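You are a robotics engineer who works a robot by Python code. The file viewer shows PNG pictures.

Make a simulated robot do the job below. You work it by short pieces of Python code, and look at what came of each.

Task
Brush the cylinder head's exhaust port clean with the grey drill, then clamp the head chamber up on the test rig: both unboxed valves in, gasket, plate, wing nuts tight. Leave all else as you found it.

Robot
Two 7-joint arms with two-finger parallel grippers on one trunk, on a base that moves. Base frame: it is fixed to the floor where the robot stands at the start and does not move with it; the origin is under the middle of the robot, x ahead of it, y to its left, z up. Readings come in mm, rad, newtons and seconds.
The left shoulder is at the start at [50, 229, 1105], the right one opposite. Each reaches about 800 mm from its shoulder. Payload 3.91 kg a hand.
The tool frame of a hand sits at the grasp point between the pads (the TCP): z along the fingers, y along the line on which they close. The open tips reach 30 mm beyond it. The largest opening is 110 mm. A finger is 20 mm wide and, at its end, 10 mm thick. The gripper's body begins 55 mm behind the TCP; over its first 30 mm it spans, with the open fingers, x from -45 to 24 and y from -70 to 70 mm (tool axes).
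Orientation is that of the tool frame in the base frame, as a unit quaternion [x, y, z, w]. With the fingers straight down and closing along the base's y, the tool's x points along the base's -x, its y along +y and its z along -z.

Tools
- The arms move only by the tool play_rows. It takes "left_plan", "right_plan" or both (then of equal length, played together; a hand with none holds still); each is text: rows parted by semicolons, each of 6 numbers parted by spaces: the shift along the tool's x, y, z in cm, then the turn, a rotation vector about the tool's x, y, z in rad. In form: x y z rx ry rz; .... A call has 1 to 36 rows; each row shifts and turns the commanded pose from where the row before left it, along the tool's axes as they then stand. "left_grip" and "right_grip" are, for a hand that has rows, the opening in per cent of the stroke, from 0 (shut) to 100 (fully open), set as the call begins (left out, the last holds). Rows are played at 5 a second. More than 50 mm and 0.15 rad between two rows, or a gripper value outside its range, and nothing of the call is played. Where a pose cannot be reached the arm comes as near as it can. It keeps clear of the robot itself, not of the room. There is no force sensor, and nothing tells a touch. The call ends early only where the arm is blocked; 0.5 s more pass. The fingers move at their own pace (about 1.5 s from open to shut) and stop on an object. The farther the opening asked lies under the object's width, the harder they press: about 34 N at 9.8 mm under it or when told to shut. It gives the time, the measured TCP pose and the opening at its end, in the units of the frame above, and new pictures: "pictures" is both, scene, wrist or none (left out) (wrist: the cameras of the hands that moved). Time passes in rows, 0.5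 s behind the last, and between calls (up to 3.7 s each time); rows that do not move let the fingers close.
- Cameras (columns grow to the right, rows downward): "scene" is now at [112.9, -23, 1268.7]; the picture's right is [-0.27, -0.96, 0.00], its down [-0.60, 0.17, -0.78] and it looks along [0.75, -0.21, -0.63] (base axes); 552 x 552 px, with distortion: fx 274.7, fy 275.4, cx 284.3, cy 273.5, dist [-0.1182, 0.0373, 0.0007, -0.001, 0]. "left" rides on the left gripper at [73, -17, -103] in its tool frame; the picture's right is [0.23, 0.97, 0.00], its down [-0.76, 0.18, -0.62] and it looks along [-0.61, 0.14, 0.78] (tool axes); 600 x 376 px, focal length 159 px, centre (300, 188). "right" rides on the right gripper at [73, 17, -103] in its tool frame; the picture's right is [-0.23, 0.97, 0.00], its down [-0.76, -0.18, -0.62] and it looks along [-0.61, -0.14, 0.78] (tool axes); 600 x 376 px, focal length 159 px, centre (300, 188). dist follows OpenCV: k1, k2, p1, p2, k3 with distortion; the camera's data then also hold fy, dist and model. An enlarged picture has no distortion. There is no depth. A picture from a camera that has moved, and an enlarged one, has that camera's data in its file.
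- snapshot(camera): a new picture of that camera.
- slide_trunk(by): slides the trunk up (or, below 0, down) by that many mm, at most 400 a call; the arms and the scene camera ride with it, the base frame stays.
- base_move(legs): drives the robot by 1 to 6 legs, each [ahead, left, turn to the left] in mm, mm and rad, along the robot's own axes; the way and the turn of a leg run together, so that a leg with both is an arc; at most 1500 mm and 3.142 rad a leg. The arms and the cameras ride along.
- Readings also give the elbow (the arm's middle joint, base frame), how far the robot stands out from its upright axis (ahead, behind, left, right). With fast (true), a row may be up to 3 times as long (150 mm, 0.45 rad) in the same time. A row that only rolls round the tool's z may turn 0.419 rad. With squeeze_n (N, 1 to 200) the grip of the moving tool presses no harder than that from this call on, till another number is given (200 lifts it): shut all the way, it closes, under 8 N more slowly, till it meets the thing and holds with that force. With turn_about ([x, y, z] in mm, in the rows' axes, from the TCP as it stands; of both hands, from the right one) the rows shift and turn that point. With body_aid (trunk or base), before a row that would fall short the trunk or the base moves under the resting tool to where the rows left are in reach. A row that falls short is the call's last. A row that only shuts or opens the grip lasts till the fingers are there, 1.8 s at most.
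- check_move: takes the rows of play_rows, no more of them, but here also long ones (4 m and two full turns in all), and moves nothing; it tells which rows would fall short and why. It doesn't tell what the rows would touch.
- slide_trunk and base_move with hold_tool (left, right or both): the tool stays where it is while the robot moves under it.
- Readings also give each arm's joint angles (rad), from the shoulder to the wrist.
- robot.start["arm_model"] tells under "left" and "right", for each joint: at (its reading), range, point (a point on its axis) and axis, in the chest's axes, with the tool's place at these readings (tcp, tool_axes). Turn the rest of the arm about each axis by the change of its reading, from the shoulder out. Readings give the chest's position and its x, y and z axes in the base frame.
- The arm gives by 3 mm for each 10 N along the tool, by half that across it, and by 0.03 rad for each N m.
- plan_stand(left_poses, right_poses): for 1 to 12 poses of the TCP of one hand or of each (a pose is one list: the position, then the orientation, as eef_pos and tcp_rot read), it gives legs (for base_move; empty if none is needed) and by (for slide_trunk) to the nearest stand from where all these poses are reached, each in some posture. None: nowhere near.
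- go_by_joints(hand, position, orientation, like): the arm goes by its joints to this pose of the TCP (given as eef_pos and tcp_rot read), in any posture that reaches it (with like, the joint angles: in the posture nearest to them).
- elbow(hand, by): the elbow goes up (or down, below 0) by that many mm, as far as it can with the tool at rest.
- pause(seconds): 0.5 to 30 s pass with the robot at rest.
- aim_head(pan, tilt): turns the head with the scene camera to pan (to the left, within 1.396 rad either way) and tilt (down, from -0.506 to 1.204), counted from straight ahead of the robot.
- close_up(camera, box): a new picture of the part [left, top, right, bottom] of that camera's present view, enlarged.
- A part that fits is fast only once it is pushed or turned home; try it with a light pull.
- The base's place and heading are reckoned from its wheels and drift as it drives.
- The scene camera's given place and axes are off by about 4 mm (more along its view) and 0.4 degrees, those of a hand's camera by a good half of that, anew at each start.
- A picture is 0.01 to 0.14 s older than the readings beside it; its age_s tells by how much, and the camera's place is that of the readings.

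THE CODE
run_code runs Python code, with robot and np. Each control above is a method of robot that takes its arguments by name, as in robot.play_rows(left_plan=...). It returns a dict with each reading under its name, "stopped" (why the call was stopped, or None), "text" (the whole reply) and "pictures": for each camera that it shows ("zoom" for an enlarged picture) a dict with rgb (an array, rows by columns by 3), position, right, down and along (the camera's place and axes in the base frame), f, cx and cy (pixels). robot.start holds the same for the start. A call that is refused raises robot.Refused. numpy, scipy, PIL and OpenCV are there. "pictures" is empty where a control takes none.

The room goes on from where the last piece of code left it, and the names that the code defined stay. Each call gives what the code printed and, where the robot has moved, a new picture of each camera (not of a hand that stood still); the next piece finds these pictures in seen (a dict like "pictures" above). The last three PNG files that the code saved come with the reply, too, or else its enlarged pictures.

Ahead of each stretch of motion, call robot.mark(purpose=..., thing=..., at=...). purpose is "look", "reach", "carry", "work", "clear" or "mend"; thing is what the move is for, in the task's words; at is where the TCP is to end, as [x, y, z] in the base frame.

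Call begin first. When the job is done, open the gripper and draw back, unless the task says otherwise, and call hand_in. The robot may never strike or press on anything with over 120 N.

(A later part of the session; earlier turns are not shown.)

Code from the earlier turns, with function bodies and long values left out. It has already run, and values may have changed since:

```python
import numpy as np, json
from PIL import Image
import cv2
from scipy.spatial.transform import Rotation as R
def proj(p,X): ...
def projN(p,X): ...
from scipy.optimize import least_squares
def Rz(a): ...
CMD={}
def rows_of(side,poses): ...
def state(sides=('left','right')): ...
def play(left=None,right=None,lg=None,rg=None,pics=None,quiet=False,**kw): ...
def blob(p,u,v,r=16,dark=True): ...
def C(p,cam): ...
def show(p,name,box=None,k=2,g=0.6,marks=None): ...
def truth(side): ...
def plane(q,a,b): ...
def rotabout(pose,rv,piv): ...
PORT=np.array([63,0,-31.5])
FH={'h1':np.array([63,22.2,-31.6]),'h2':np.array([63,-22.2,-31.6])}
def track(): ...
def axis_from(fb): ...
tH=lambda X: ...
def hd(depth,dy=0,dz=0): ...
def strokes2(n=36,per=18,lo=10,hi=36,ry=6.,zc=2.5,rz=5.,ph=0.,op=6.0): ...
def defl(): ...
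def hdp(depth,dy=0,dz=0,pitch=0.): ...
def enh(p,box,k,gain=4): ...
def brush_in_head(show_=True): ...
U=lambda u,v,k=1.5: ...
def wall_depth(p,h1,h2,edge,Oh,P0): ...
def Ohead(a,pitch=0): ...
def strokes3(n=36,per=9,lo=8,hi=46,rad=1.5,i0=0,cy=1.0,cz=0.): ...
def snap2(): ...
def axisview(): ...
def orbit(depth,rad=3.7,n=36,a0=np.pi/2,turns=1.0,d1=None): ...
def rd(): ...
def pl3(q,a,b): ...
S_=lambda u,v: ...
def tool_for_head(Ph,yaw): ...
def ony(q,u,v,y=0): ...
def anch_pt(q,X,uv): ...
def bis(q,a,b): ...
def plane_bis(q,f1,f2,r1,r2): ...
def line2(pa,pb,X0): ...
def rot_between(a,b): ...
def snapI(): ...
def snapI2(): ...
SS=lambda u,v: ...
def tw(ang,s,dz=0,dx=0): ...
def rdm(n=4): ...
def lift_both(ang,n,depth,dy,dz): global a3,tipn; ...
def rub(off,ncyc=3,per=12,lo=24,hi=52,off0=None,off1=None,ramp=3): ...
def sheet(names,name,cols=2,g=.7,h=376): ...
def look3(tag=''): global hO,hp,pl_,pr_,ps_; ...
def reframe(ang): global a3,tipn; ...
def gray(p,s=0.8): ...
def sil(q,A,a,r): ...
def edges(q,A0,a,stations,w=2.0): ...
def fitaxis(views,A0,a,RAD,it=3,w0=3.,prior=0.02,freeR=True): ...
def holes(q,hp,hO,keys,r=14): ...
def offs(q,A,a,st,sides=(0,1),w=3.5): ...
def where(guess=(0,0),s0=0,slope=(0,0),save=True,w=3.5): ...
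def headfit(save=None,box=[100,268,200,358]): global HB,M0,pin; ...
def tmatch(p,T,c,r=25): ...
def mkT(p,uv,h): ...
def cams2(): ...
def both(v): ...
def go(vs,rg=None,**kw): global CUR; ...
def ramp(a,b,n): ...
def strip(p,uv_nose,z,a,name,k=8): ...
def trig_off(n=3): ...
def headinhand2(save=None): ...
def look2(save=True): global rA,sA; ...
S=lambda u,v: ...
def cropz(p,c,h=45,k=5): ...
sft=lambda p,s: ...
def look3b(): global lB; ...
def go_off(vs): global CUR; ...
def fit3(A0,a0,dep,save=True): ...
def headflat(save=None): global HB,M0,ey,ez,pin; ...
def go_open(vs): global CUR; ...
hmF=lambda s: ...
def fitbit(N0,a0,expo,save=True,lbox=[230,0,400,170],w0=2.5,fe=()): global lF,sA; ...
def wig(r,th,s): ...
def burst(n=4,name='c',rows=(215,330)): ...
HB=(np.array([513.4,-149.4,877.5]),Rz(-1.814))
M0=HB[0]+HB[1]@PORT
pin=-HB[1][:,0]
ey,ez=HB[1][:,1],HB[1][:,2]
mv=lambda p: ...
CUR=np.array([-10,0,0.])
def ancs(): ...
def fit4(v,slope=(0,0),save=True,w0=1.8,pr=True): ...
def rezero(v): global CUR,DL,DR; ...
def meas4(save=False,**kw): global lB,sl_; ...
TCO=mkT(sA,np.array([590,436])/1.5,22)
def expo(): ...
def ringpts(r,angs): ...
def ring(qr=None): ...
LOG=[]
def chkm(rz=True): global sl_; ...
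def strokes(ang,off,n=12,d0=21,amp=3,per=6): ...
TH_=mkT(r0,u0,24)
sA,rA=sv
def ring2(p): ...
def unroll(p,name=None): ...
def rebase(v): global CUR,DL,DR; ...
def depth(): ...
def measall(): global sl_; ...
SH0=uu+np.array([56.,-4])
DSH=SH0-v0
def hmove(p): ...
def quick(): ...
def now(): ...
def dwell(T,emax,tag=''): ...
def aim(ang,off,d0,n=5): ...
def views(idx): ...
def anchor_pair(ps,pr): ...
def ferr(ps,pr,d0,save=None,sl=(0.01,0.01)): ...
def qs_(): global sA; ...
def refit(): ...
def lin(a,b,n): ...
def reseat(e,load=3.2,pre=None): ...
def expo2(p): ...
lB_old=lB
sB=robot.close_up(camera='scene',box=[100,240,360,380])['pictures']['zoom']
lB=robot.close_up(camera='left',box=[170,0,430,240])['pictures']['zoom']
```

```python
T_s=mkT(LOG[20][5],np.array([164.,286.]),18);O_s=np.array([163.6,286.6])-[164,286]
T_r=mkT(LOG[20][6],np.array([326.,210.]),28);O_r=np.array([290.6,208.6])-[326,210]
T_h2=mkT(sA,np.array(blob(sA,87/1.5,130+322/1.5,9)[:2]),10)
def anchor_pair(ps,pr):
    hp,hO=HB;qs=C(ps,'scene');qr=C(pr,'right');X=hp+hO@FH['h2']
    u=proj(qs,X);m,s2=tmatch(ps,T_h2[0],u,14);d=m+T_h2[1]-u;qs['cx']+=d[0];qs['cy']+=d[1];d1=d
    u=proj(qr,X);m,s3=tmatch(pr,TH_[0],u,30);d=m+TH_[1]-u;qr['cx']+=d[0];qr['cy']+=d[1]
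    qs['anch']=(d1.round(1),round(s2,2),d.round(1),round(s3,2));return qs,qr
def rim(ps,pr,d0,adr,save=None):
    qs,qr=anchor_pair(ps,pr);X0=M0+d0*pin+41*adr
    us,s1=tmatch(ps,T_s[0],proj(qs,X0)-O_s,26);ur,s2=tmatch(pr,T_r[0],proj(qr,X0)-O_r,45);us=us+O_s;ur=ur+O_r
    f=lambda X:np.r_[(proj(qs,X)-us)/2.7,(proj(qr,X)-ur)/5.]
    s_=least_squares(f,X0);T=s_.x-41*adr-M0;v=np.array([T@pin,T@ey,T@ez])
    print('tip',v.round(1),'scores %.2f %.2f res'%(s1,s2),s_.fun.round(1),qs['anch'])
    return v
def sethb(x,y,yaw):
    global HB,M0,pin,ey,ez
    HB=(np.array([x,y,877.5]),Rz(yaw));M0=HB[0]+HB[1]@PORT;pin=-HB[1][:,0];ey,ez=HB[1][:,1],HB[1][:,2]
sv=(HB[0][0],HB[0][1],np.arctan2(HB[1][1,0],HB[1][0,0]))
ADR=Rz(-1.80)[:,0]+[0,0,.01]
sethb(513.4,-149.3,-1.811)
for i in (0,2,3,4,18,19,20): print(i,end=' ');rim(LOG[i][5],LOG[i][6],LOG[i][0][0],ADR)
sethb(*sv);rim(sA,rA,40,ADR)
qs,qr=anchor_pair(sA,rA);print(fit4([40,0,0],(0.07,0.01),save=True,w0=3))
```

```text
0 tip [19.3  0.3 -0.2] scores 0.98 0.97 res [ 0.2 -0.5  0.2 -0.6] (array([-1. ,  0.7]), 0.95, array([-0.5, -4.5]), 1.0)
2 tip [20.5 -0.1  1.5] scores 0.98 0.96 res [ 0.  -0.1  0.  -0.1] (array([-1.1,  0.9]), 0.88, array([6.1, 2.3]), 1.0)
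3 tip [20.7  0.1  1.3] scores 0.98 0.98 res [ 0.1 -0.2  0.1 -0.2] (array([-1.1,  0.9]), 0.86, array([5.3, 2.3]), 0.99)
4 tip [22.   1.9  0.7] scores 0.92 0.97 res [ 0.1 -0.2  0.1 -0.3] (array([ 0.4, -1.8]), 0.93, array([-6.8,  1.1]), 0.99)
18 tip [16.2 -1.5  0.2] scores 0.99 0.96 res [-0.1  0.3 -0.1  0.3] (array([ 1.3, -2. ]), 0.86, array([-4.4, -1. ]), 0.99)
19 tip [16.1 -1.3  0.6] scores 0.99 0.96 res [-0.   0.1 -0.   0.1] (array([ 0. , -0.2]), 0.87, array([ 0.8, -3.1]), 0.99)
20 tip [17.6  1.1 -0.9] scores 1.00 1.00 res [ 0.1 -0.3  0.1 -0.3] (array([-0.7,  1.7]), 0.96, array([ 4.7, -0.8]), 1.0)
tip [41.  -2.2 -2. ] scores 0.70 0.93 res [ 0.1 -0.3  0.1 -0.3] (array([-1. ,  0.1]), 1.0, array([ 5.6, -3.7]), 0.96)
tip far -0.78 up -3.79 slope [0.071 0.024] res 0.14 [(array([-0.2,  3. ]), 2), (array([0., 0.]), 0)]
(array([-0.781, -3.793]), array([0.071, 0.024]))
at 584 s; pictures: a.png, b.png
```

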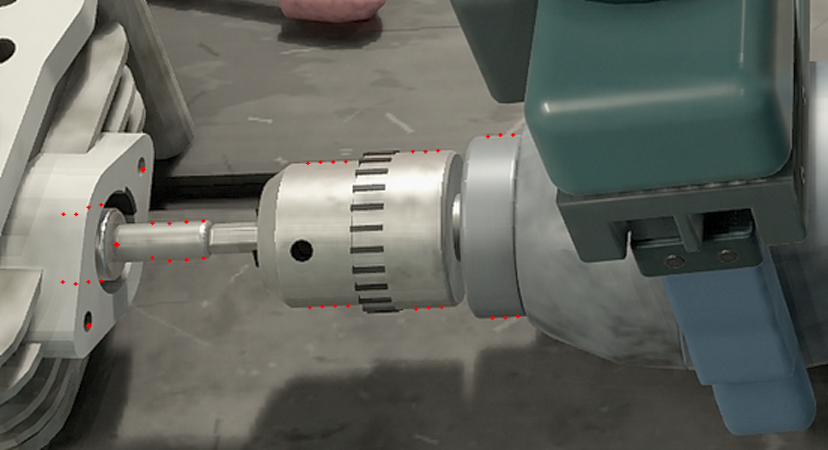

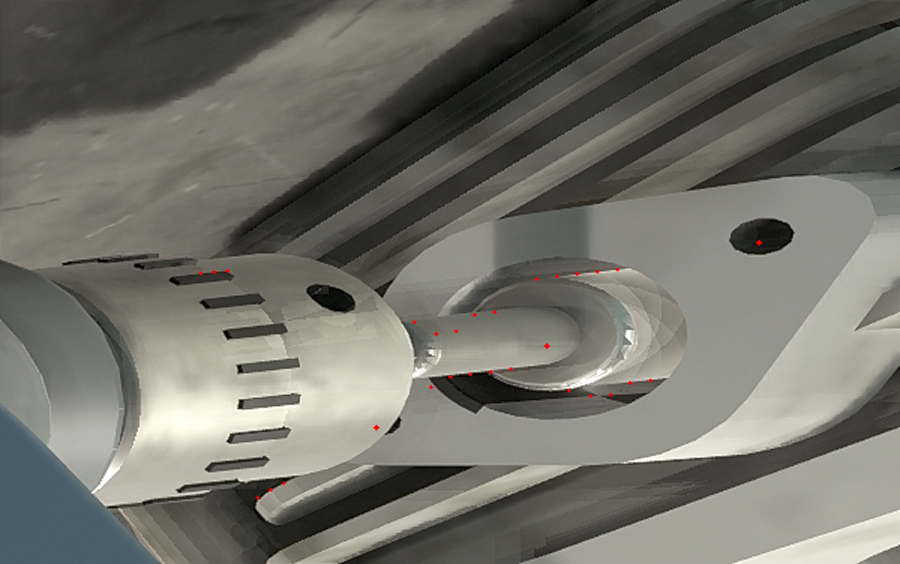

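```python
def hmove(p):
    q=C(p,'scene');X=HB[0]+HB[1]@FH['h2'];u=proj(q,X);m,s=tmatch(p,T_h2[0],u+[-1,0],20);J=np.c_[proj(q,X+pin)-u,proj(q,X+ey)-u]
    return np.linalg.solve(J,m+T_h2[1]-u-[-1,0.5])
def reseat(e,load=3.2):
    """CUR[0] is the tip's depth as of a bit that is home"""
    dend=47.-(e-10.7)
    robot.mark(purpose='mend',thing='brush bit, seating it against the end of the port',at=[float(x) for x in both([48,0,-3])[1][0]])
    a=[dend-2,0,-0.3];n=int(np.clip(abs(a[0]-CUR[0])/5,2,6))
    go(ramp(CUR,a,n)+lin(a,[min(dend+3,47),0,-load*(0.7 if e>20 else 1)],5));e,h0=qs_()
    for k in range(6):
        if e<11.9 or CUR[0]>50: break
        go(lin(CUR,[CUR[0]+min(3.5,max(1.5,e-11)),0,-load],4));e,hm=qs_()
        if hm[0]-h0[0]>2: break
    return e
def chk2():
    look2(False);e,sc=expo2(sA);hm=hmove(sA);print('cmd',CUR.round(1),'expo %.1f(%.2f)'%(e,sc),'head in,far',hm.round(1),end=' ');v=rim(sA,rA,CUR[0]+e-10.7,ADR);LOG.append((CUR.copy(),v,None,e,None,sA,rA));return e,hm,v
rebase([40,-2.4,-2.2]);n0=len(LOG)
robot.mark(purpose='work',thing='exhaust port, brushing with the drill',at=[float(x) for x in both([29,-5,0])[1][0]])
go(ramp(CUR,[29,-2.8,-2.4],3)+lin([29,-2.8,-2.4],[29,-4.2,-2.6],7));e,hm,v=chk2()
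if e<17:
    go(lin(CUR,[40.7-e,hm[1]*.8-4,-0.2],3)+lin([40.7-e,hm[1]*.8-4,-0.2],[40.2-e,hm[1]*.8-7,0.5],10));e,hm,v=chk2()
refit();go(ramp(CUR,[CUR[0],0,0],3));e,hm,v=chk2();views(range(n0,len(LOG)))
```

```text
cmd [29.  -4.2 -2.6] expo 20.6(0.73) head in,far [ 0.2 -0.9] tip [31.  -1.4 -2. ] scores 0.81 0.95 res [ 0.  -0.1  0.  -0.1] (array([-2.4,  2.7]), 0.98, array([ 3.6, -3.1]), 0.95)
head [ 508.2 -145.4  877.5] yaw -1.880 rms 0.05 | free: z 877.5 pitch 0.001 roll -0.001 rms 0.03
tip now [29.  -3.  -2.6]
cmd [29.  0.  0.] expo 15.0(0.77) head in,far [ 0.2 -0.2] tip [31.7  0.  -0.7] scores 0.83 0.95 res [ 0.1 -0.2  0.1 -0.3] (array([-1.8,  0.9]), 0.98, array([ 4.6, -5.2]), 0.95)
at 589 s; pictures: scene, right, left, a.png, b.png
```

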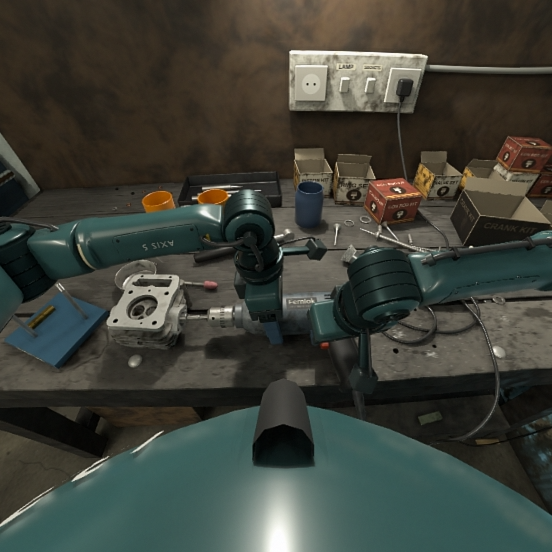

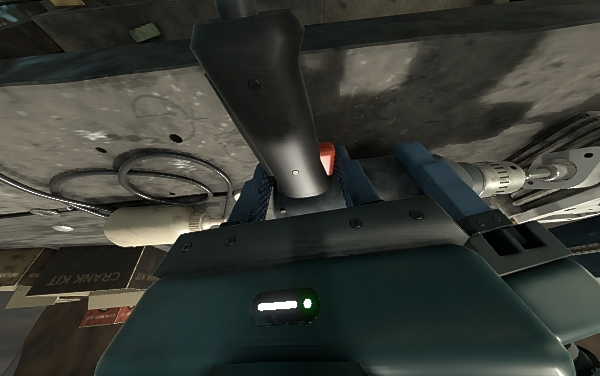

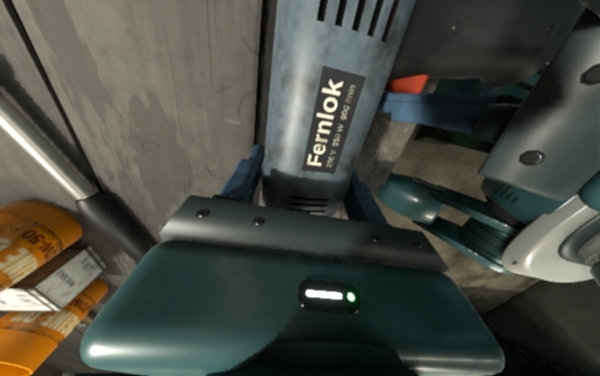

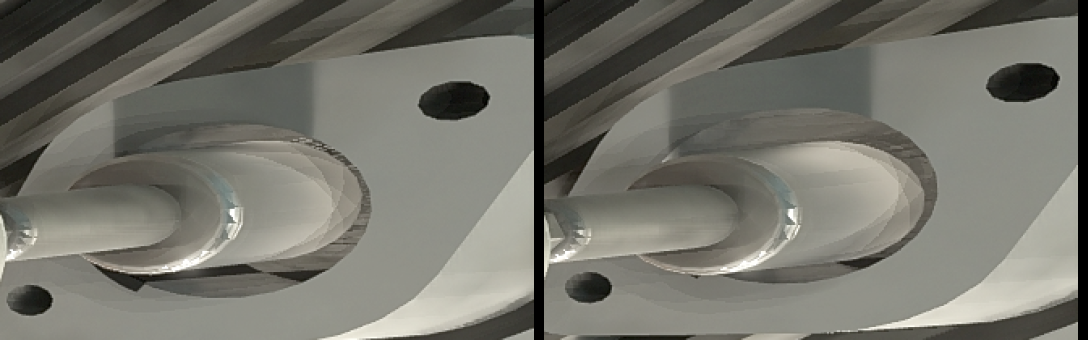

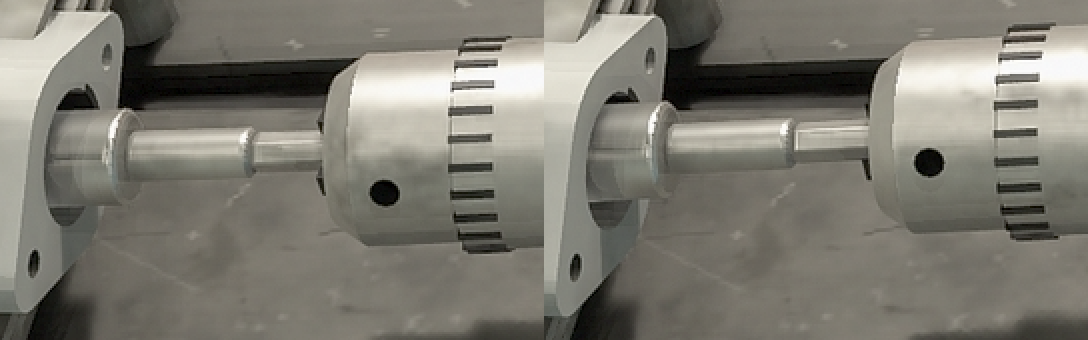

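```python
_g=gray(LOG[0][5]).astype(np.float32);_c=SH0.round().astype(int);TSH2=_g[_c[1]-9:_c[1]+10,_c[0]-14:_c[0]+9].copy()
def expo2(p):
    v,s2=tmatch(p,TCO[0],np.array([388-2.7*(CUR[0]-20),285.]),45)
    g=gray(p).astype(np.float32);c=(v+DSH).round().astype(int);x0=max(0,c[0]-14-50);y0=c[1]-9-9
    m=cv2.matchTemplate(g[y0:y0+19+18,x0:c[0]+9+6],TSH2,cv2.TM_CCOEFF_NORMED);j,i=np.unravel_index(m.argmax(),m.shape)
    u=np.array([x0+i+14,y0+j+9.]);return 10.6+(np.linalg.norm(u-v)-np.linalg.norm(DSH))/2.7,min(float(m.max()),s2)
svc=CUR.copy()
for l in LOG[9:13]+LOG[-12:]:
    CUR=l[0].copy();print(round(l[3],1),np.round(expo2(l[5]),2),end='; ')
CUR=svc
```

```text
11.4 [11.35  0.98]; 11.6 [11.33  0.95]; 12.0 [12.05  0.92]; 12.0 [11.98  0.93]; 13.4 [13.2   0.98]; 14.3 [14.29  0.98]; 14.9 [14.68  0.97]; 14.9 [14.96  0.97]; 15.9 [15.95  0.94]; 24.9 [26.43  0.9 ]; 24.7 [26.19  0.93]; 14.2 [14.32  0.93]; 18.5 [18.31  0.96]; 24.8 [27.05  0.93]; 20.6 [14.04  0.87]; 15.0 [15.08  0.89];
at 589 s; pictures: none, as the robot has not moved
```

```python
rebase([27.4,0,-0.7]);n0=len(LOG)
go(lin(CUR,[25.5,-3,0.3],3)+lin([25.5,-3,.3],[24.5,-7,0.3],11));e,hm,v=chk2()
if e<18:
    y=hm[1]*.8;go(lin(CUR,[40.2-e,y-3,2.8],3)+lin([40.2-e,y-3,2.8],[39.2-e,y-5,3.2],9));e,hm,v=chk2()
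go(ramp(CUR,[CUR[0],hm[1]*.8,0],3));refit();e,hm,v=chk2();views(range(n0,len(LOG)))
```

```text
cmd [24.5 -7.   0.3] expo 16.1(0.89) head in,far [ 1.6 -5.9] tip [26.5 -2.6  1.3] scores 0.81 0.95 res [ 0.2 -0.5  0.2 -0.6] (array([-10.6,  13.5]), 0.92, array([ 29.6, -19.7]), 0.53)
cmd [23.1 -9.7  3.2] expo 17.3(0.88) head in,far [ 2.9 -7.6] tip [31.8 -0.4 -9.2] scores 0.69 0.68 res [ 1.2 -3.6  1.3 -4.2] (array([-2.2, -6.4]), 0.57, array([-16.3, -27.5]), 0.5)
head [ 504.2 -143.3  877.5] yaw -1.946 rms 0.04 | free: z 877.6 pitch 0.001 roll -0.001 rms 0.02
tip now [22.3  1.  -0. ]
cmd [22.3  1.  -0. ] expo 17.2(0.89) head in,far [-0.1  0.4] tip [26.7 -3.   2.2] scores 0.80 0.93 res [-0.2  0.7 -0.2  0.7] (array([-0.3, -0.6]), 0.95, array([-24.4,   3.7]), 0.24)
at 600 s; pictures: scene, right, left, a.png, b.png
```

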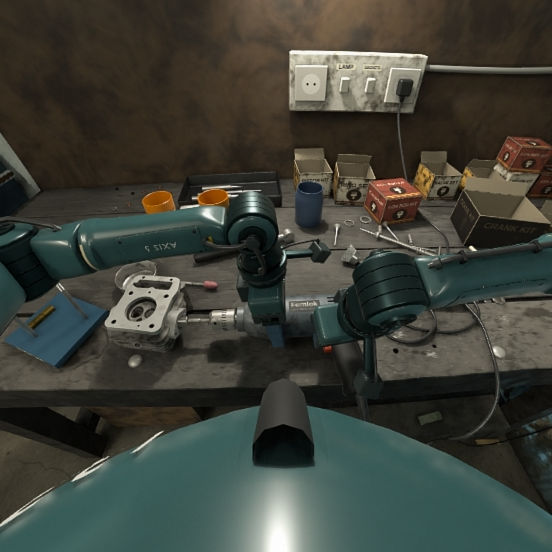

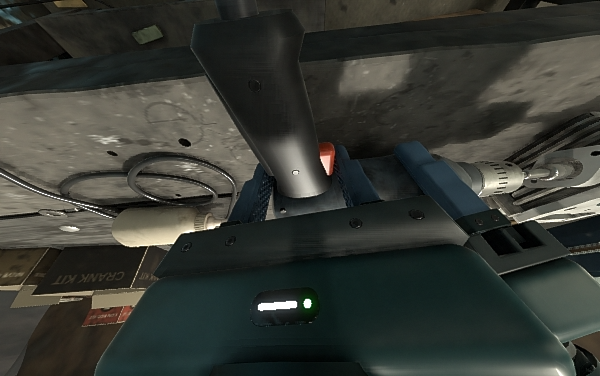

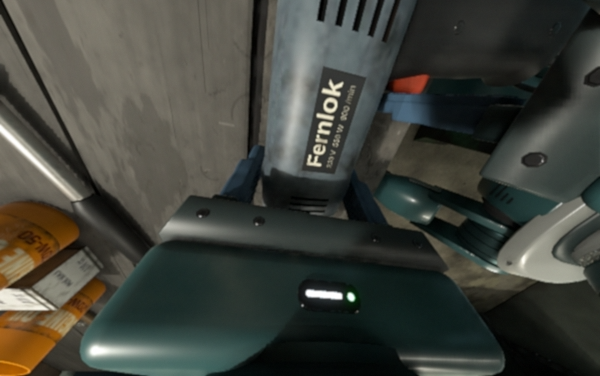

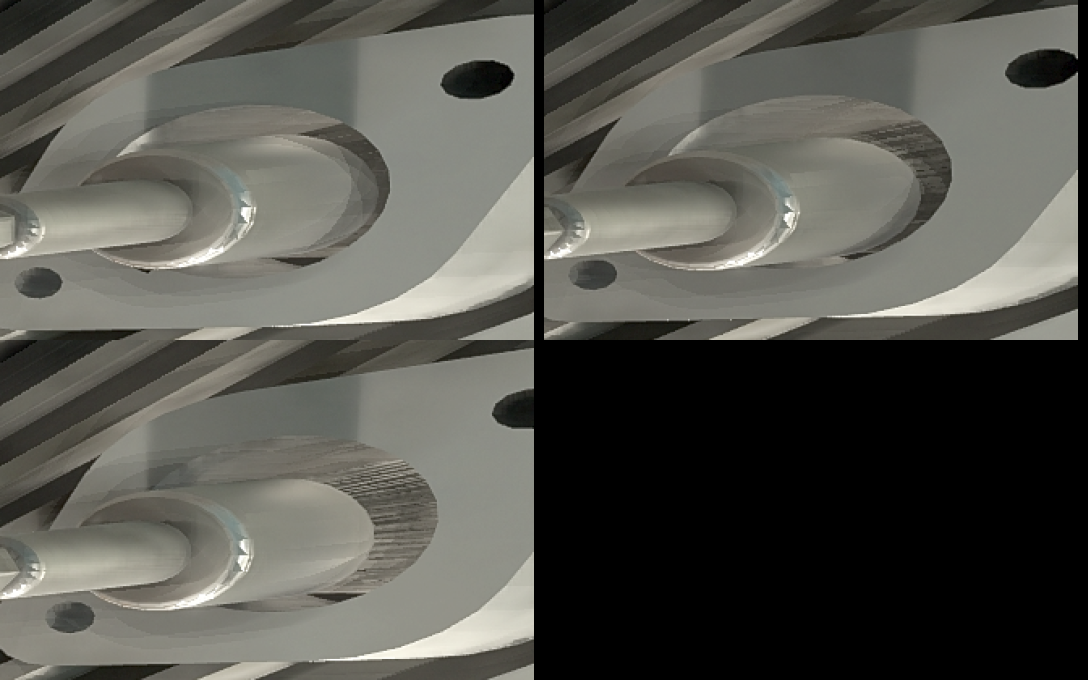

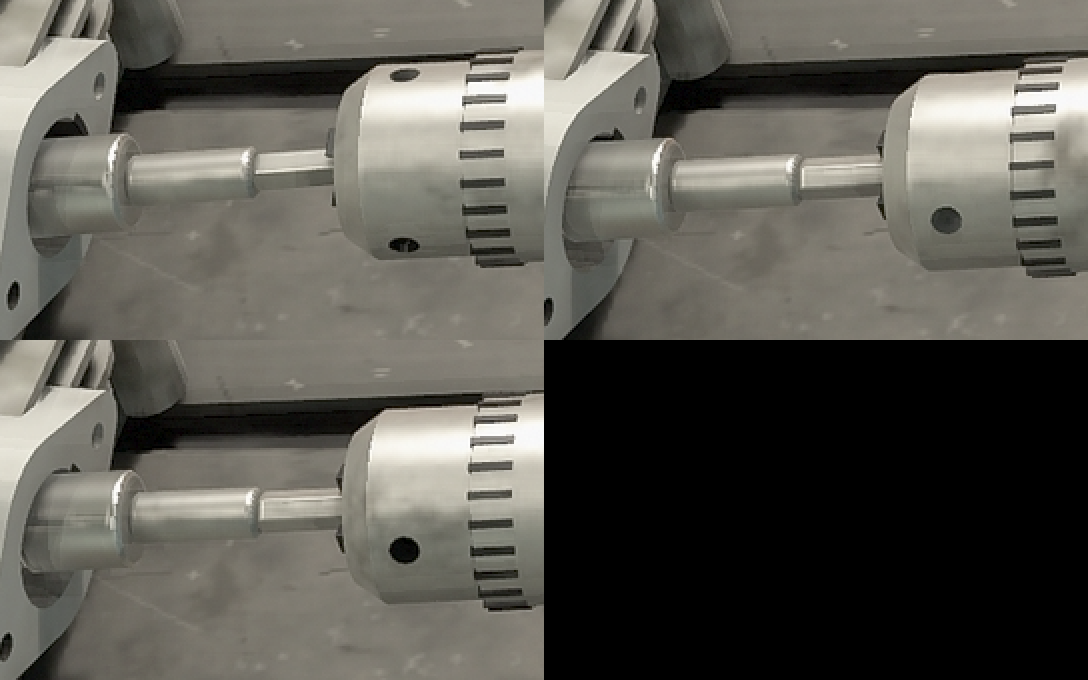

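```python
def yawposes(dpsi,vt,n,ex=0):
    T=M0+(CUR[0]+ex)*pin+CUR[1]*ey+CUR[2]*ez;dv=np.array(vt,float)-CUR;d=dv[0]*pin+dv[1]*ey+dv[2]*ez;Ls,Rs=[],[]
    for i in range(1,n+1):
        k=(1-np.cos(np.pi*i/n))/2
        for s,o in (('left',Ls),('right',Rs)):
            P,O=rotabout(CMD[s],np.array([0,0,dpsi*k]),T);o.append((P+k*d,O))
    return Ls,Rs
Ls,Rs=yawposes(-0.11,[24,0,-0.3],9,6.5)
r=robot.check_move(left_plan=rows_of('left',Ls),right_plan=rows_of('right',Rs));print(r['text'])
print(Ls[-1][0],Rs[-1][0])
```

```text
every row is in reach
[ 424.805 -366.161  852.428] [ 346.958 -436.6    858.625]
at 602 s; pictures: scene
```

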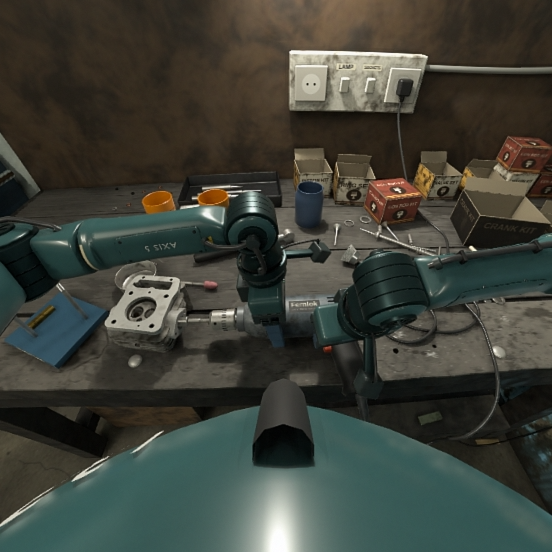

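```python
def stripg(p,T,a,k=3):
    q=C(p,'scene');v=T+80*a-q['position'];n=np.cross(a,v);n/=np.linalg.norm(n);n*=np.sign(n[2])
    s=np.arange(15,160,1/k);t=np.arange(18,-18,-1/k);S_,T_=np.meshgrid(s,t);u,v=projN(q,T+S_[...,None]*a+T_[...,None]*n)
    return cv2.remap(gray(p).astype(np.float32),u.astype(np.float32),v.astype(np.float32),cv2.INTER_LINEAR,borderMode=cv2.BORDER_REPLICATE)
_T=np.array([498.229,-210.546,846.])+19.3*np.array([.241,.971,0]);G0=stripg(LOG[0][5],_T,ADR)
Image.fromarray(cv2.resize((G0**.7*255).astype(np.uint8),None,fx=3,fy=3)).save('c.png')
# templates: shank shoulder and chuck's rear edge with collar
XS=int((63-15)*3);XC=int((122-15)*3);GS=G0[54-10:54+11,XS-16:XS+10].copy();GC=G0[54-28:54+29,XC-14:XC+22].copy()
def mt(G,Tm,x0,x1,y0=0,y1=None):
    m=cv2.matchTemplate(G[y0:y1,max(0,x0):x1],Tm,cv2.TM_CCOEFF_NORMED);j,i=np.unravel_index(m.argmax(),m.shape);return max(0,x0)+i,y0+j,float(m.max())
def expo2(p,T=None,a=None):
    if T is None: T=M0+CUR[0]*pin+CUR[1]*ey+CUR[2]*ez
    G=stripg(p,T,ADR if a is None else a);xc,yc,s1=mt(G,GC,XC-14-24,XC+22+24);xc+=14
    xs,ys,s2=mt(G,GS,xc-(XC-XS)-16-60,xc-(XC-XS)+10+6,54-10-16,54+11+16);xs+=16
    return 10.6+((xc-xs)-(XC-XS))/3.,min(s1,s2)
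print(np.round(expo2(sA),2),np.round(expo2(LOG[0][5],_T),2),np.round(expo2(LOG[20][5],_T-3*pin),2))
SBOX=[160,282,270,352];RBOX=[470,125,600,206]
robot.mark(purpose='work',thing='drill, lining it up with the exhaust port',at=[float(x) for x in Rs[-1][0]])
play(left=Ls,right=Rs,quiet=True);rebase([24,0,-0.3]);ADR=Rz(-0.11)@ADR
n0=len(LOG);refit();e,hm,v=chk2();show(sA,'a',[0,130,552,430],1.5,.7);show(rA,'b',None,1.5,.7)
```

```text
[13.93  0.8 ] [10.6  1. ] [14.27  0.94]
head [ 504.2 -143.4  877.5] yaw -1.944 rms 0.04 | free: z 877.6 pitch 0.001 roll -0.001 rms 0.02
tip now [24.1 -0.2 -0.3]
cmd [24.1 -0.2 -0.3] expo 12.9(0.84) head in,far [0.  0.2] tip [29.4 -1.5 -1.3] scores 0.79 0.93 res [ 0.2 -0.4  0.1 -0.4] (array([-0.8, -0.1]), 0.97, array([3.4, 3.8]), 0.97)
at 605 s; pictures: scene, right, left, c.png, a.png, b.png
```

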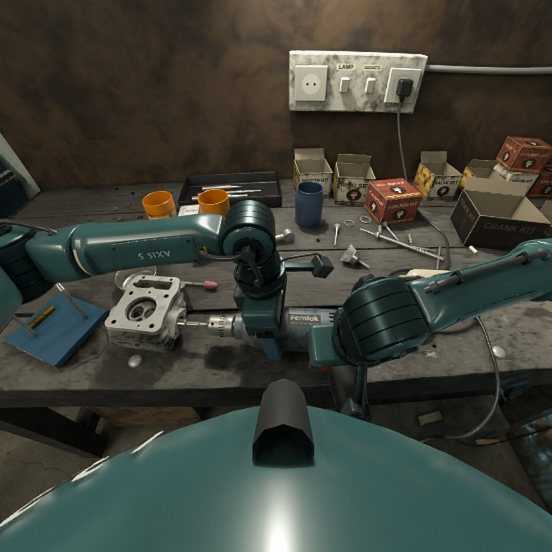

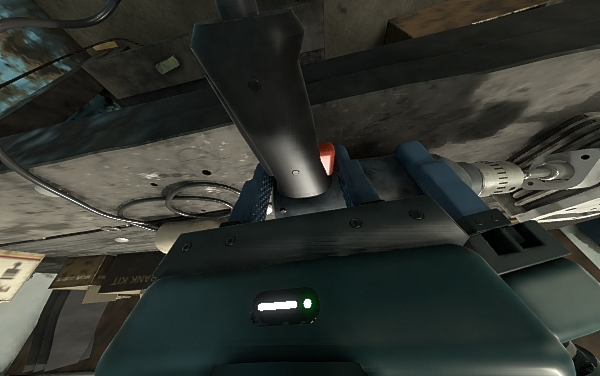

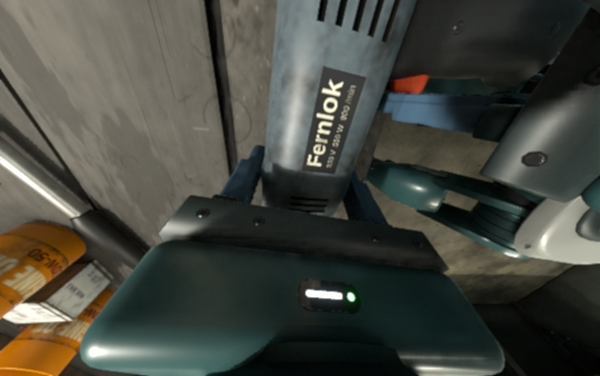

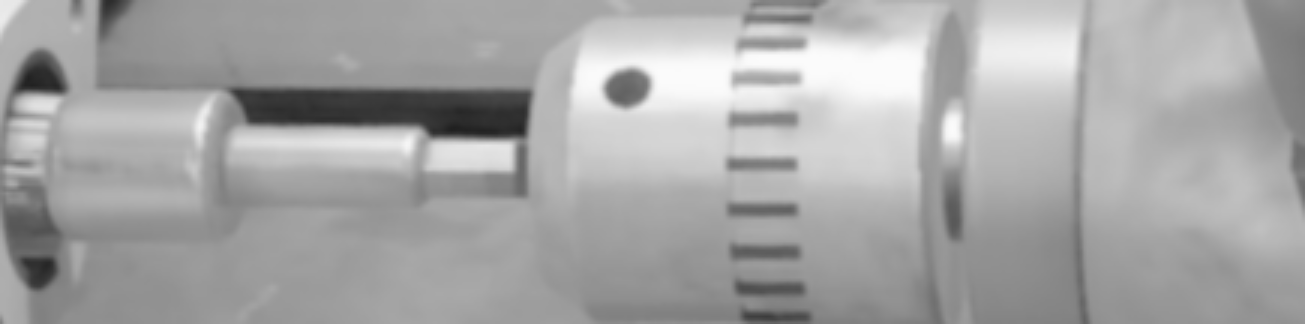

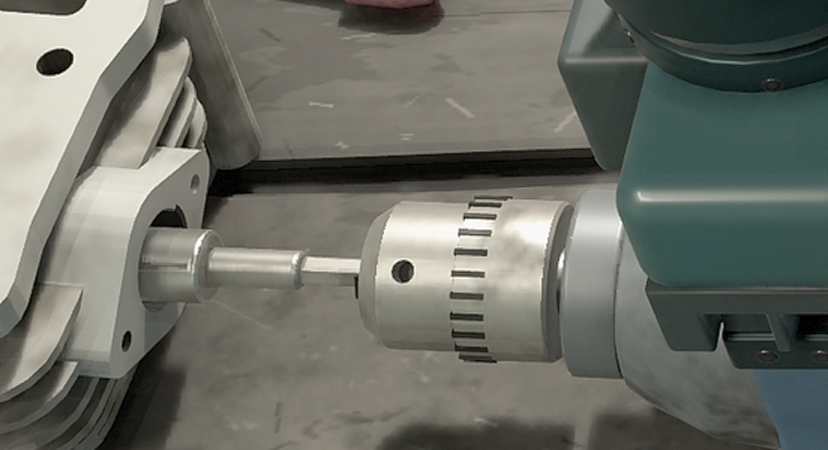

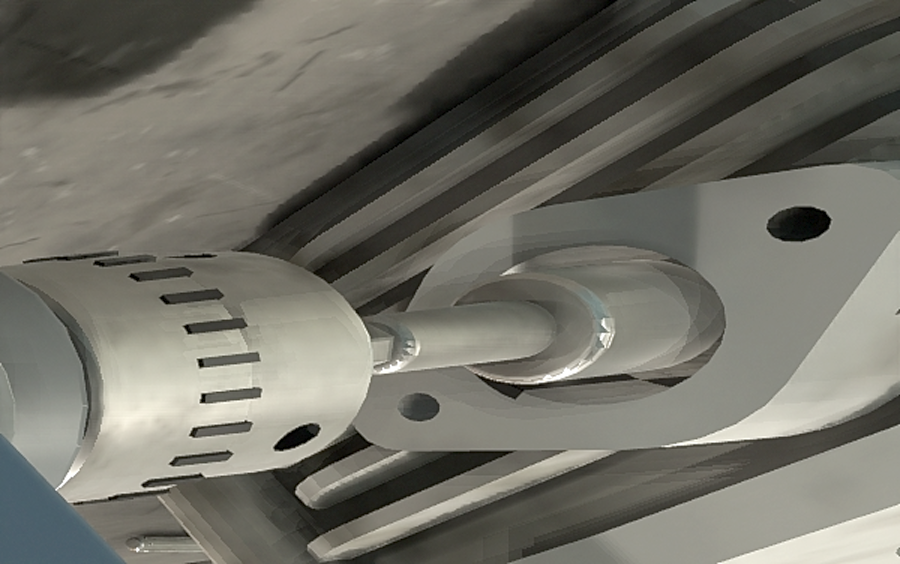

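```python
rebase([27.1,-1.5,-1.3]);n0=len(LOG)
robot.mark(purpose='work',thing='exhaust port, brushing with the drill',at=[float(x) for x in both([28,4,3])[1][0]])
go(lin(CUR,[28,-0.3,3.4],3)+lin([28,-.3,3.4],[27.5,-0.3,4.0],9));e,hm,v=chk2()
if e<16:
    y=hm[1]*.8;go(lin(CUR,[41-e,y+3,2.6],3)+lin([41-e,y+3,2.6],[40.2-e,y+5.5,2.6],9));e,hm,v=chk2()
go(ramp(CUR,[CUR[0],hm[1]*.8-1,-1],3));refit();e,hm,v=chk2();views(range(n0,len(LOG)))
```

```text
cmd [27.5 -0.3  4. ] expo 19.3(0.76) head in,far [ 0.3 -0.3] tip [34.7 -2.4  3.3] scores 0.73 0.80 res [ 0.3 -0.6  0.2 -0.7] (array([-2.1,  1.2]), 0.95, array([ 4. , -4.7]), 0.98)
head [ 504.  -143.3  877.5] yaw -1.949 rms 0.04 | free: z 877.6 pitch 0.001 roll -0.001 rms 0.03
tip now [27.4 -0.8 -1. ]
cmd [27.4 -0.8 -1. ] expo 23.6(0.79) head in,far [0.1 0.3] tip [40.6  0.1 -1.6] scores 0.66 0.92 res [-0.   0.1 -0.   0.1] (array([-0.9, -0.2]), 0.96, array([-3.4,  2.9]), 0.97)
at 611 s; pictures: scene, a.png, b.png
```

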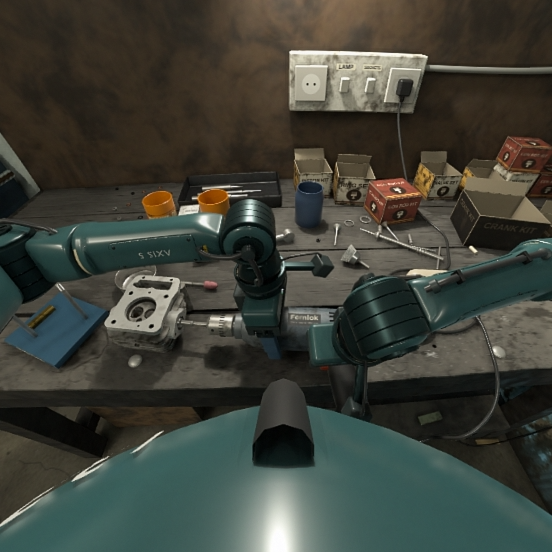

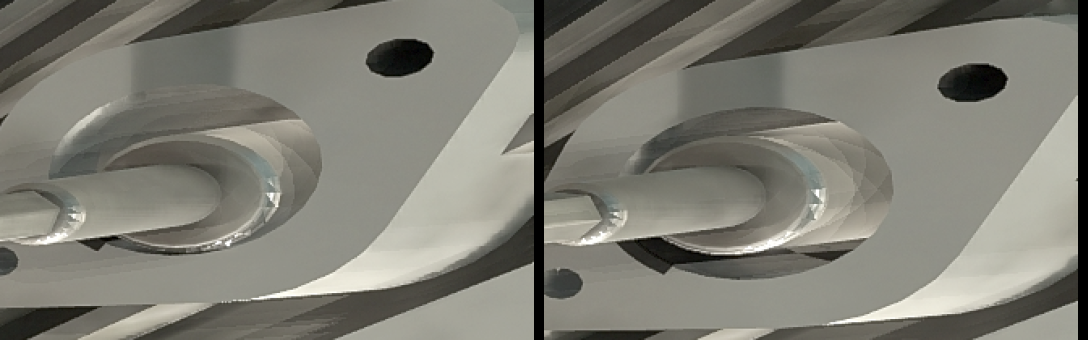

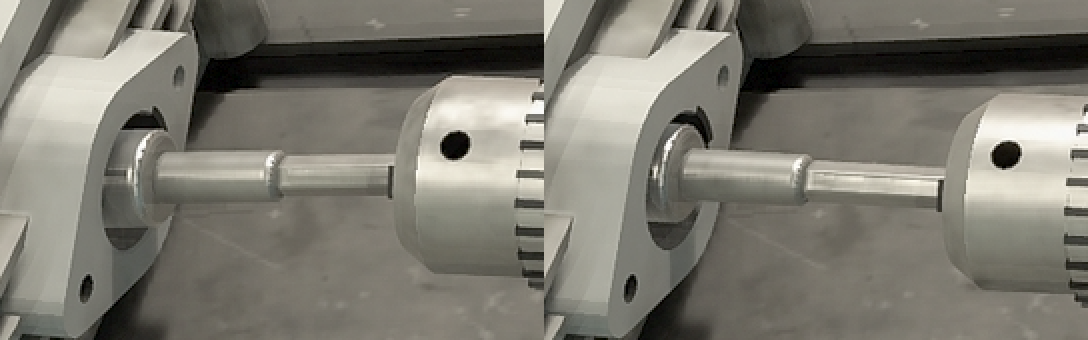

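```python
rebase([27.6,0.1,-1.6]);SL=[]
e=reseat(23.6,load=3.4);go(ramp(CUR,[CUR[0]-2.5,0,-1.2],4));e,hm=qs_()
sheet([p['rgb'][215:385,20:292] for p in SL],'a',cols=3,h=260)
```

```text
cmd [37.1  0.  -2.4] expo 23.6(0.78) head in,far [0.1 0.2]
cmd [40.6  0.  -3.4] expo 21.6(0.76) head in,far [1.  0.1]
cmd [44.1  0.  -3.4] expo 16.6(0.74) head in,far [ 1.2 -0.1]
cmd [47.6  0.  -3.4] expo 14.6(0.71) head in,far [ 1.2 -0. ]
cmd [51.1  0.  -3.4] expo 9.9(0.71) head in,far [ 1.2 -0.1]
cmd [48.6  0.  -1.2] expo 12.9(0.71) head in,far [ 1.2 -0. ]
at 620 s; pictures: scene, right, left, a.png
```

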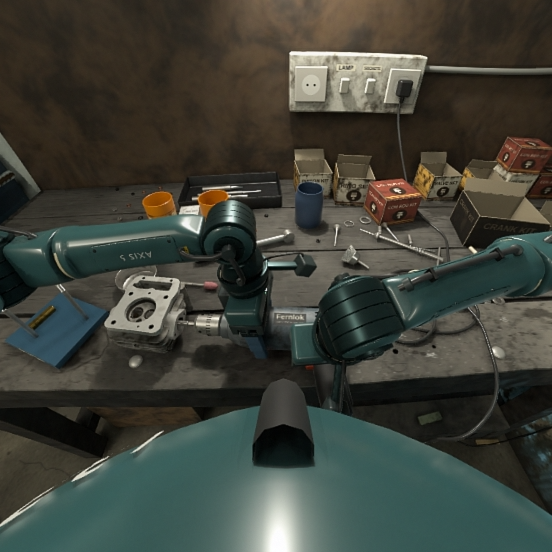

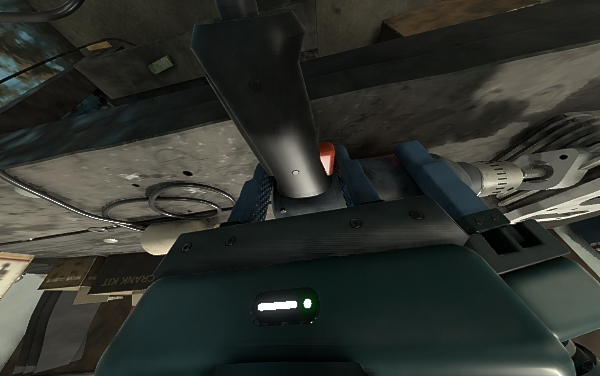

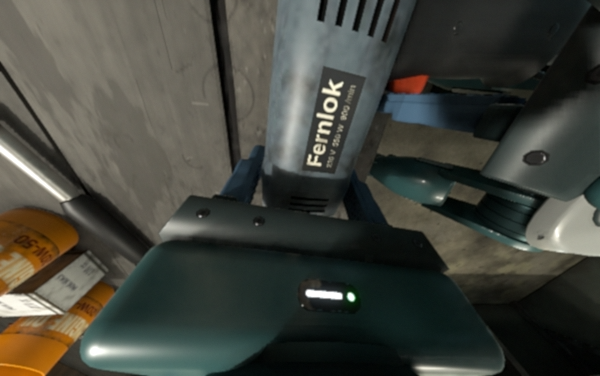

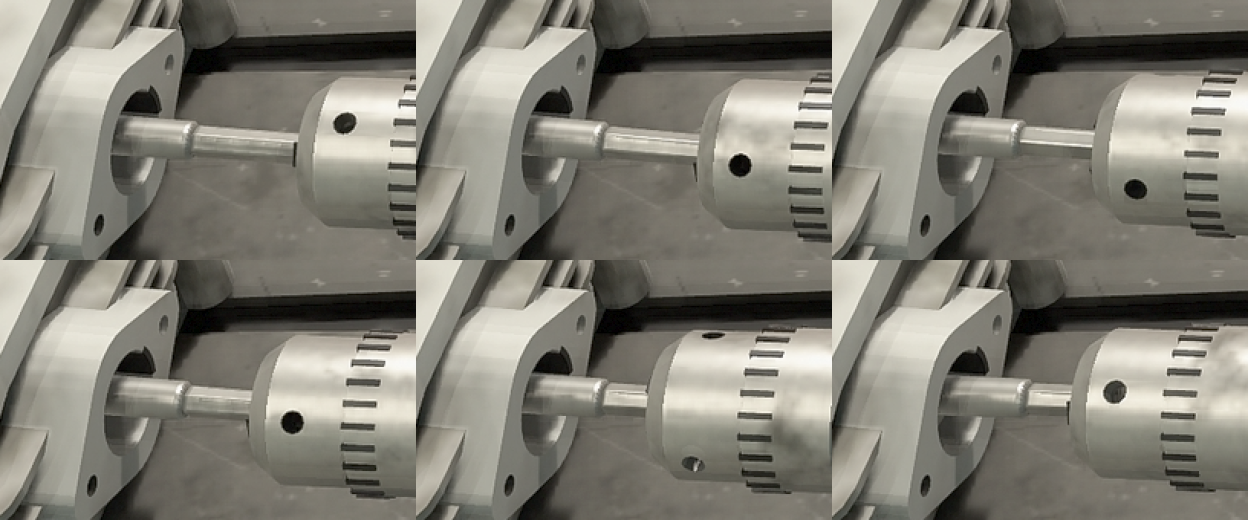

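```python
from scipy.ndimage import uniform_filter1d
def slotx(G):
    E=np.abs(np.diff(G[54-30:54+31],axis=0)).mean(0);x0,x1=int((84-15)*3),int((118-15)*3)
    k=np.r_[-np.ones(8)/16,np.ones(22)/22,-np.ones(8)/16];c=np.convolve(E,k,'same');return x0+int(np.argmax(c[x0:x1]))
XK=slotx(G0);print(XK/3+15)
G1=stripg(SL[4],M0+51.1*pin-3.4*ez,ADR);x1=slotx(G1);xs,ys,sc=mt(G1,GS,x1-(XK-XS)-16-20,x1-(XK-XS)+10+8,54-26,54+27);print(x1,xs+16,sc,10.6+((x1-xs-16)-(XK-XS))/3)
GS1=G1[ys:ys+21,xs:xs+26].copy()
def expo2(p,T=None,a=None):
    if T is None: T=M0+CUR[0]*pin+CUR[1]*ey+CUR[2]*ez
    G=stripg(p,T,ADR if a is None else a);xc=slotx(G)
    xs,ys,s2=max((mt(G,t,xc-(XK-XS)-16-60,xc-(XK-XS)+10+6,54-10-16,54+11+16) for t in (GS,GS1)),key=lambda r:r[2]);xs+=16
    return 10.6+((xc-xs)-(XK-XS))/3.,s2
for p,d in zip(SL,(37.1,40.6,44.1,47.6,51.1,48.6)): print(np.round(expo2(p,M0+d*pin-3*ez),2),end=' ')
for l in LOG[-3:]: print(np.round(expo2(l[5],M0+l[0][0]*pin+l[0][2]*ez),2),end=' ')
```

```text
100.0
249 142 0.7858851552009583 9.266666666666666
[23.27  0.88] [20.93  0.98] [15.6   0.91] [13.93  0.87] [9.27 0.99] [8.93 0.97] [12.27  0.9 ] [18.6   0.91] [23.27  0.97]
at 620 s; pictures: none, as the robot has not moved
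```

```python
_e2=expo2
def expo2(p,T=None,a=None):
    e,s=_e2(p,T,a);return e+1.3,s
def rotposes(rv,vt,n,ex=0):
    T=M0+(CUR[0]+ex)*pin+CUR[1]*ey+CUR[2]*ez;dv=np.array(vt,float)-CUR;d=dv[0]*pin+dv[1]*ey+dv[2]*ez;Ls,Rs=[],[]
    for i in range(1,n+1):
        k=(1-np.cos(np.pi*i/n))/2
        for s,o in (('left',Ls),('right',Rs)):
            P,O=rotabout(CMD[s],np.array(rv)*k,T);o.append((P+k*d,O))
    return Ls,Rs
refit();rebase([45.5,CUR[1],CUR[2]])
rv=np.array([0,0,-0.05])+0.042*ey;print((R.from_rotvec(rv).as_matrix()@ADR).round(3),ADR.round(3))
Ls,Rs=rotposes(rv,[29,-0.5,-1.5],9);print(Ls[-1][0].round(1),Rs[-1][0].round(1),CMD['right'][0].round(1))
r=robot.check_move(left_plan=rows_of('left',Ls),right_plan=rows_of('right',Rs));print(r['text'])
if 'every row' in r['text'] and Rs[-1][0][2]<CMD['right'][0][2]:
    robot.mark(purpose='work',thing='exhaust port, brushing with the drill',at=[float(x) for x in Rs[-1][0]])
    play(left=Ls,right=Rs,quiet=True);rebase([29,-.5,-1.5]);ADR=R.from_rotvec(rv).as_matrix()@ADR
    e,hm,v=chk2();e,hm,v=chk2();show(sA,'a',[0,130,552,430],1.5,.7);show(rA,'b',None,1.5,.7);state(['left','right'])
```

```text
head [ 504.3 -142.3  877.5] yaw -1.953 rms 0.04 | free: z 877.6 pitch 0.000 roll -0.001 rms 0.02
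tip now [47.6  0.2 -1.2]
[-0.379 -0.925 -0.032] [-0.333 -0.943  0.01 ]
[ 416.7 -358.1  844.5] [ 335.4 -424.7  846.8] [ 355.  -416.8  859.3]
every row is in reach
cmd [29.  -0.5 -1.5] expo 10.9(0.87) head in,far [0.1 0.2] tip [30.9 -1.3 -0.9] scores 0.77 0.95 res [ 0.2 -0.4  0.2 -0.4] (array([-1.1,  0. ]), 0.96, array([ 2.8, -6.6]), 0.99)
cmd [29.  -0.5 -1.5] expo 10.9(0.84) head in,far [ 0.1 -0.1] tip [30.9 -1.4 -0.8] scores 0.78 0.93 res [ 0.3 -0.4  0.2 -0.5] (array([-1.4,  0.6]), 0.96, array([ 2.9, -5.9]), 0.99)
left pos [ 418.7 -352.1  846.9] dP [2.  6.  2.4] dR [ 0.009  0.007 -0.012] w 71.8 q [ 1.35  0.42 -1.51  1.98 -1.74  1.53 -0.16]
right pos [ 335.2 -427.   845.9] dP [-0.2 -2.3 -0.9] dR [-0.022  0.013 -0.009] w 57.7 q [ 1.4   0.55 -1.69  2.46  0.98 -1.61  1.89]
at 626 s; pictures: scene, right, left, a.png, b.png
```

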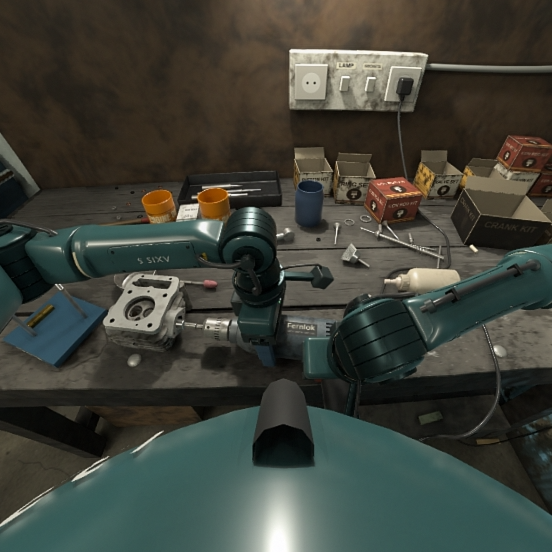

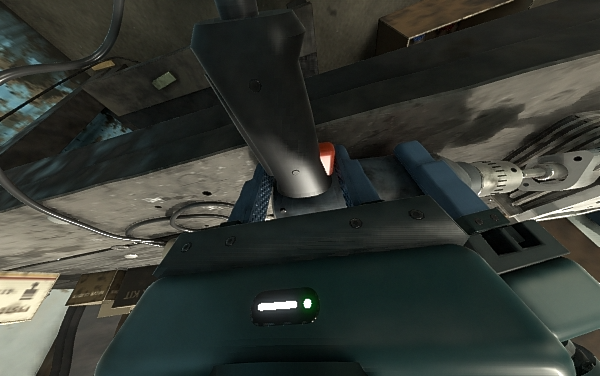

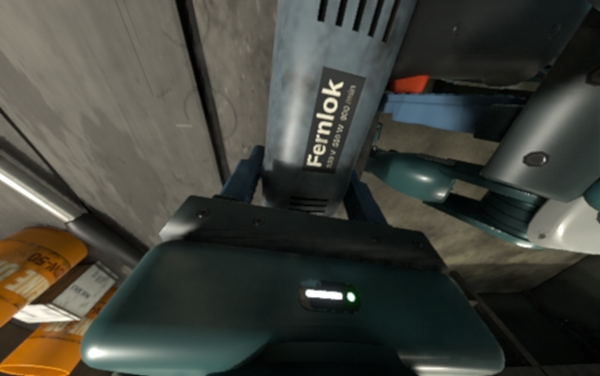

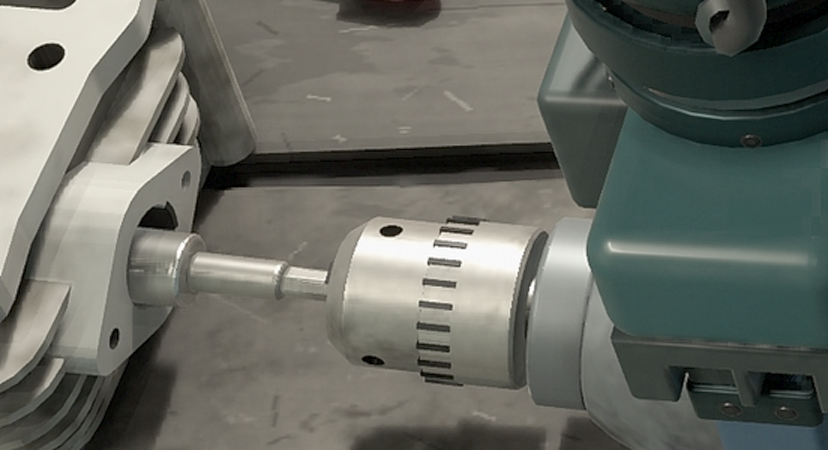

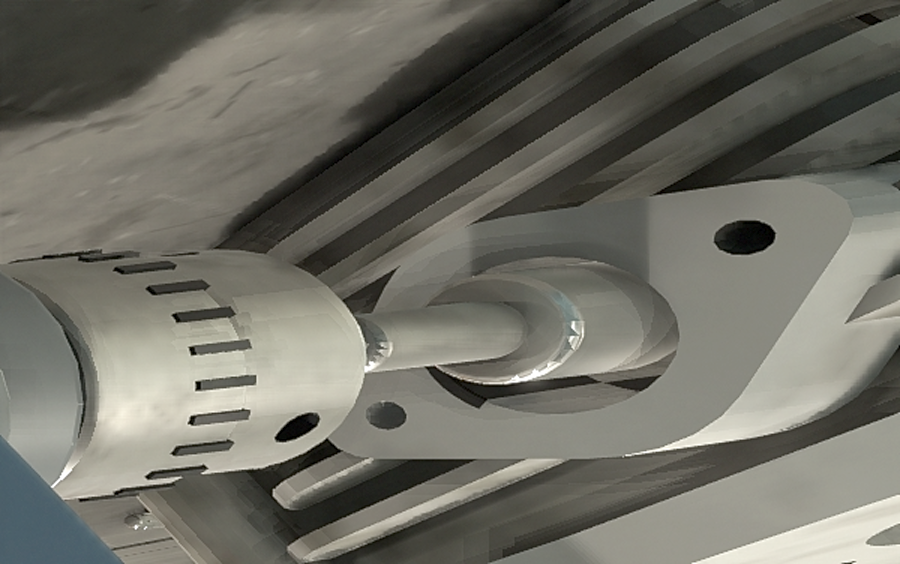

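```python
rebase([30.7,-1.35,-0.85]);n0=len(LOG)
go(lin(CUR,[29.5,0,3.0],3)+lin([29.5,0,3.0],[29,0.3,3.5],9));e,hm,v=chk2()
if e<15.5:
    y=hm[1]*.8;go(lin(CUR,[40.2-e,y+2.8,2.5],2)+lin([40.2-e,y+2.8,2.5],[39.5-e,y+5.0,2.5],9));e,hm,v=chk2()
go(ramp(CUR,[CUR[0],hm[1]*.8-1,-1],3));refit();e,hm,v=chk2();views(range(n0,len(LOG)))
```

```text
cmd [29.   0.3  3.5] expo 10.9(0.98) head in,far [ 0.3 -1. ] tip [28.8  0.5  1.9] scores 0.77 0.92 res [ 0.3 -0.5  0.2 -0.5] (array([-3.1,  3. ]), 0.95, array([ 6.6, -0.5]), 0.99)
cmd [28.6  4.2  2.5] expo 10.9(0.91) head in,far [ 0.4 -1.1] tip [28.5  2.9  1.5] scores 0.76 0.93 res [ 0.1 -0.2  0.1 -0.2] (array([-3.4,  3.1]), 0.94, array([ 4.8, -3. ]), 0.97)
head [ 504.2 -142.3  877.5] yaw -1.964 rms 0.05 | free: z 877.5 pitch 0.001 roll -0.001 rms 0.04
tip now [28.6 -1.4 -1. ]
cmd [28.6 -1.4 -1. ] expo 11.2(0.95) head in,far [0.1 0.3] tip [29.  -2.  -1.2] scores 0.77 0.95 res [ 0.2 -0.4  0.2 -0.4] (array([-0.9, -0.2]), 0.95, array([-4.6, -1. ]), 0.99)
at 636 s; pictures: scene, a.png, b.png
```

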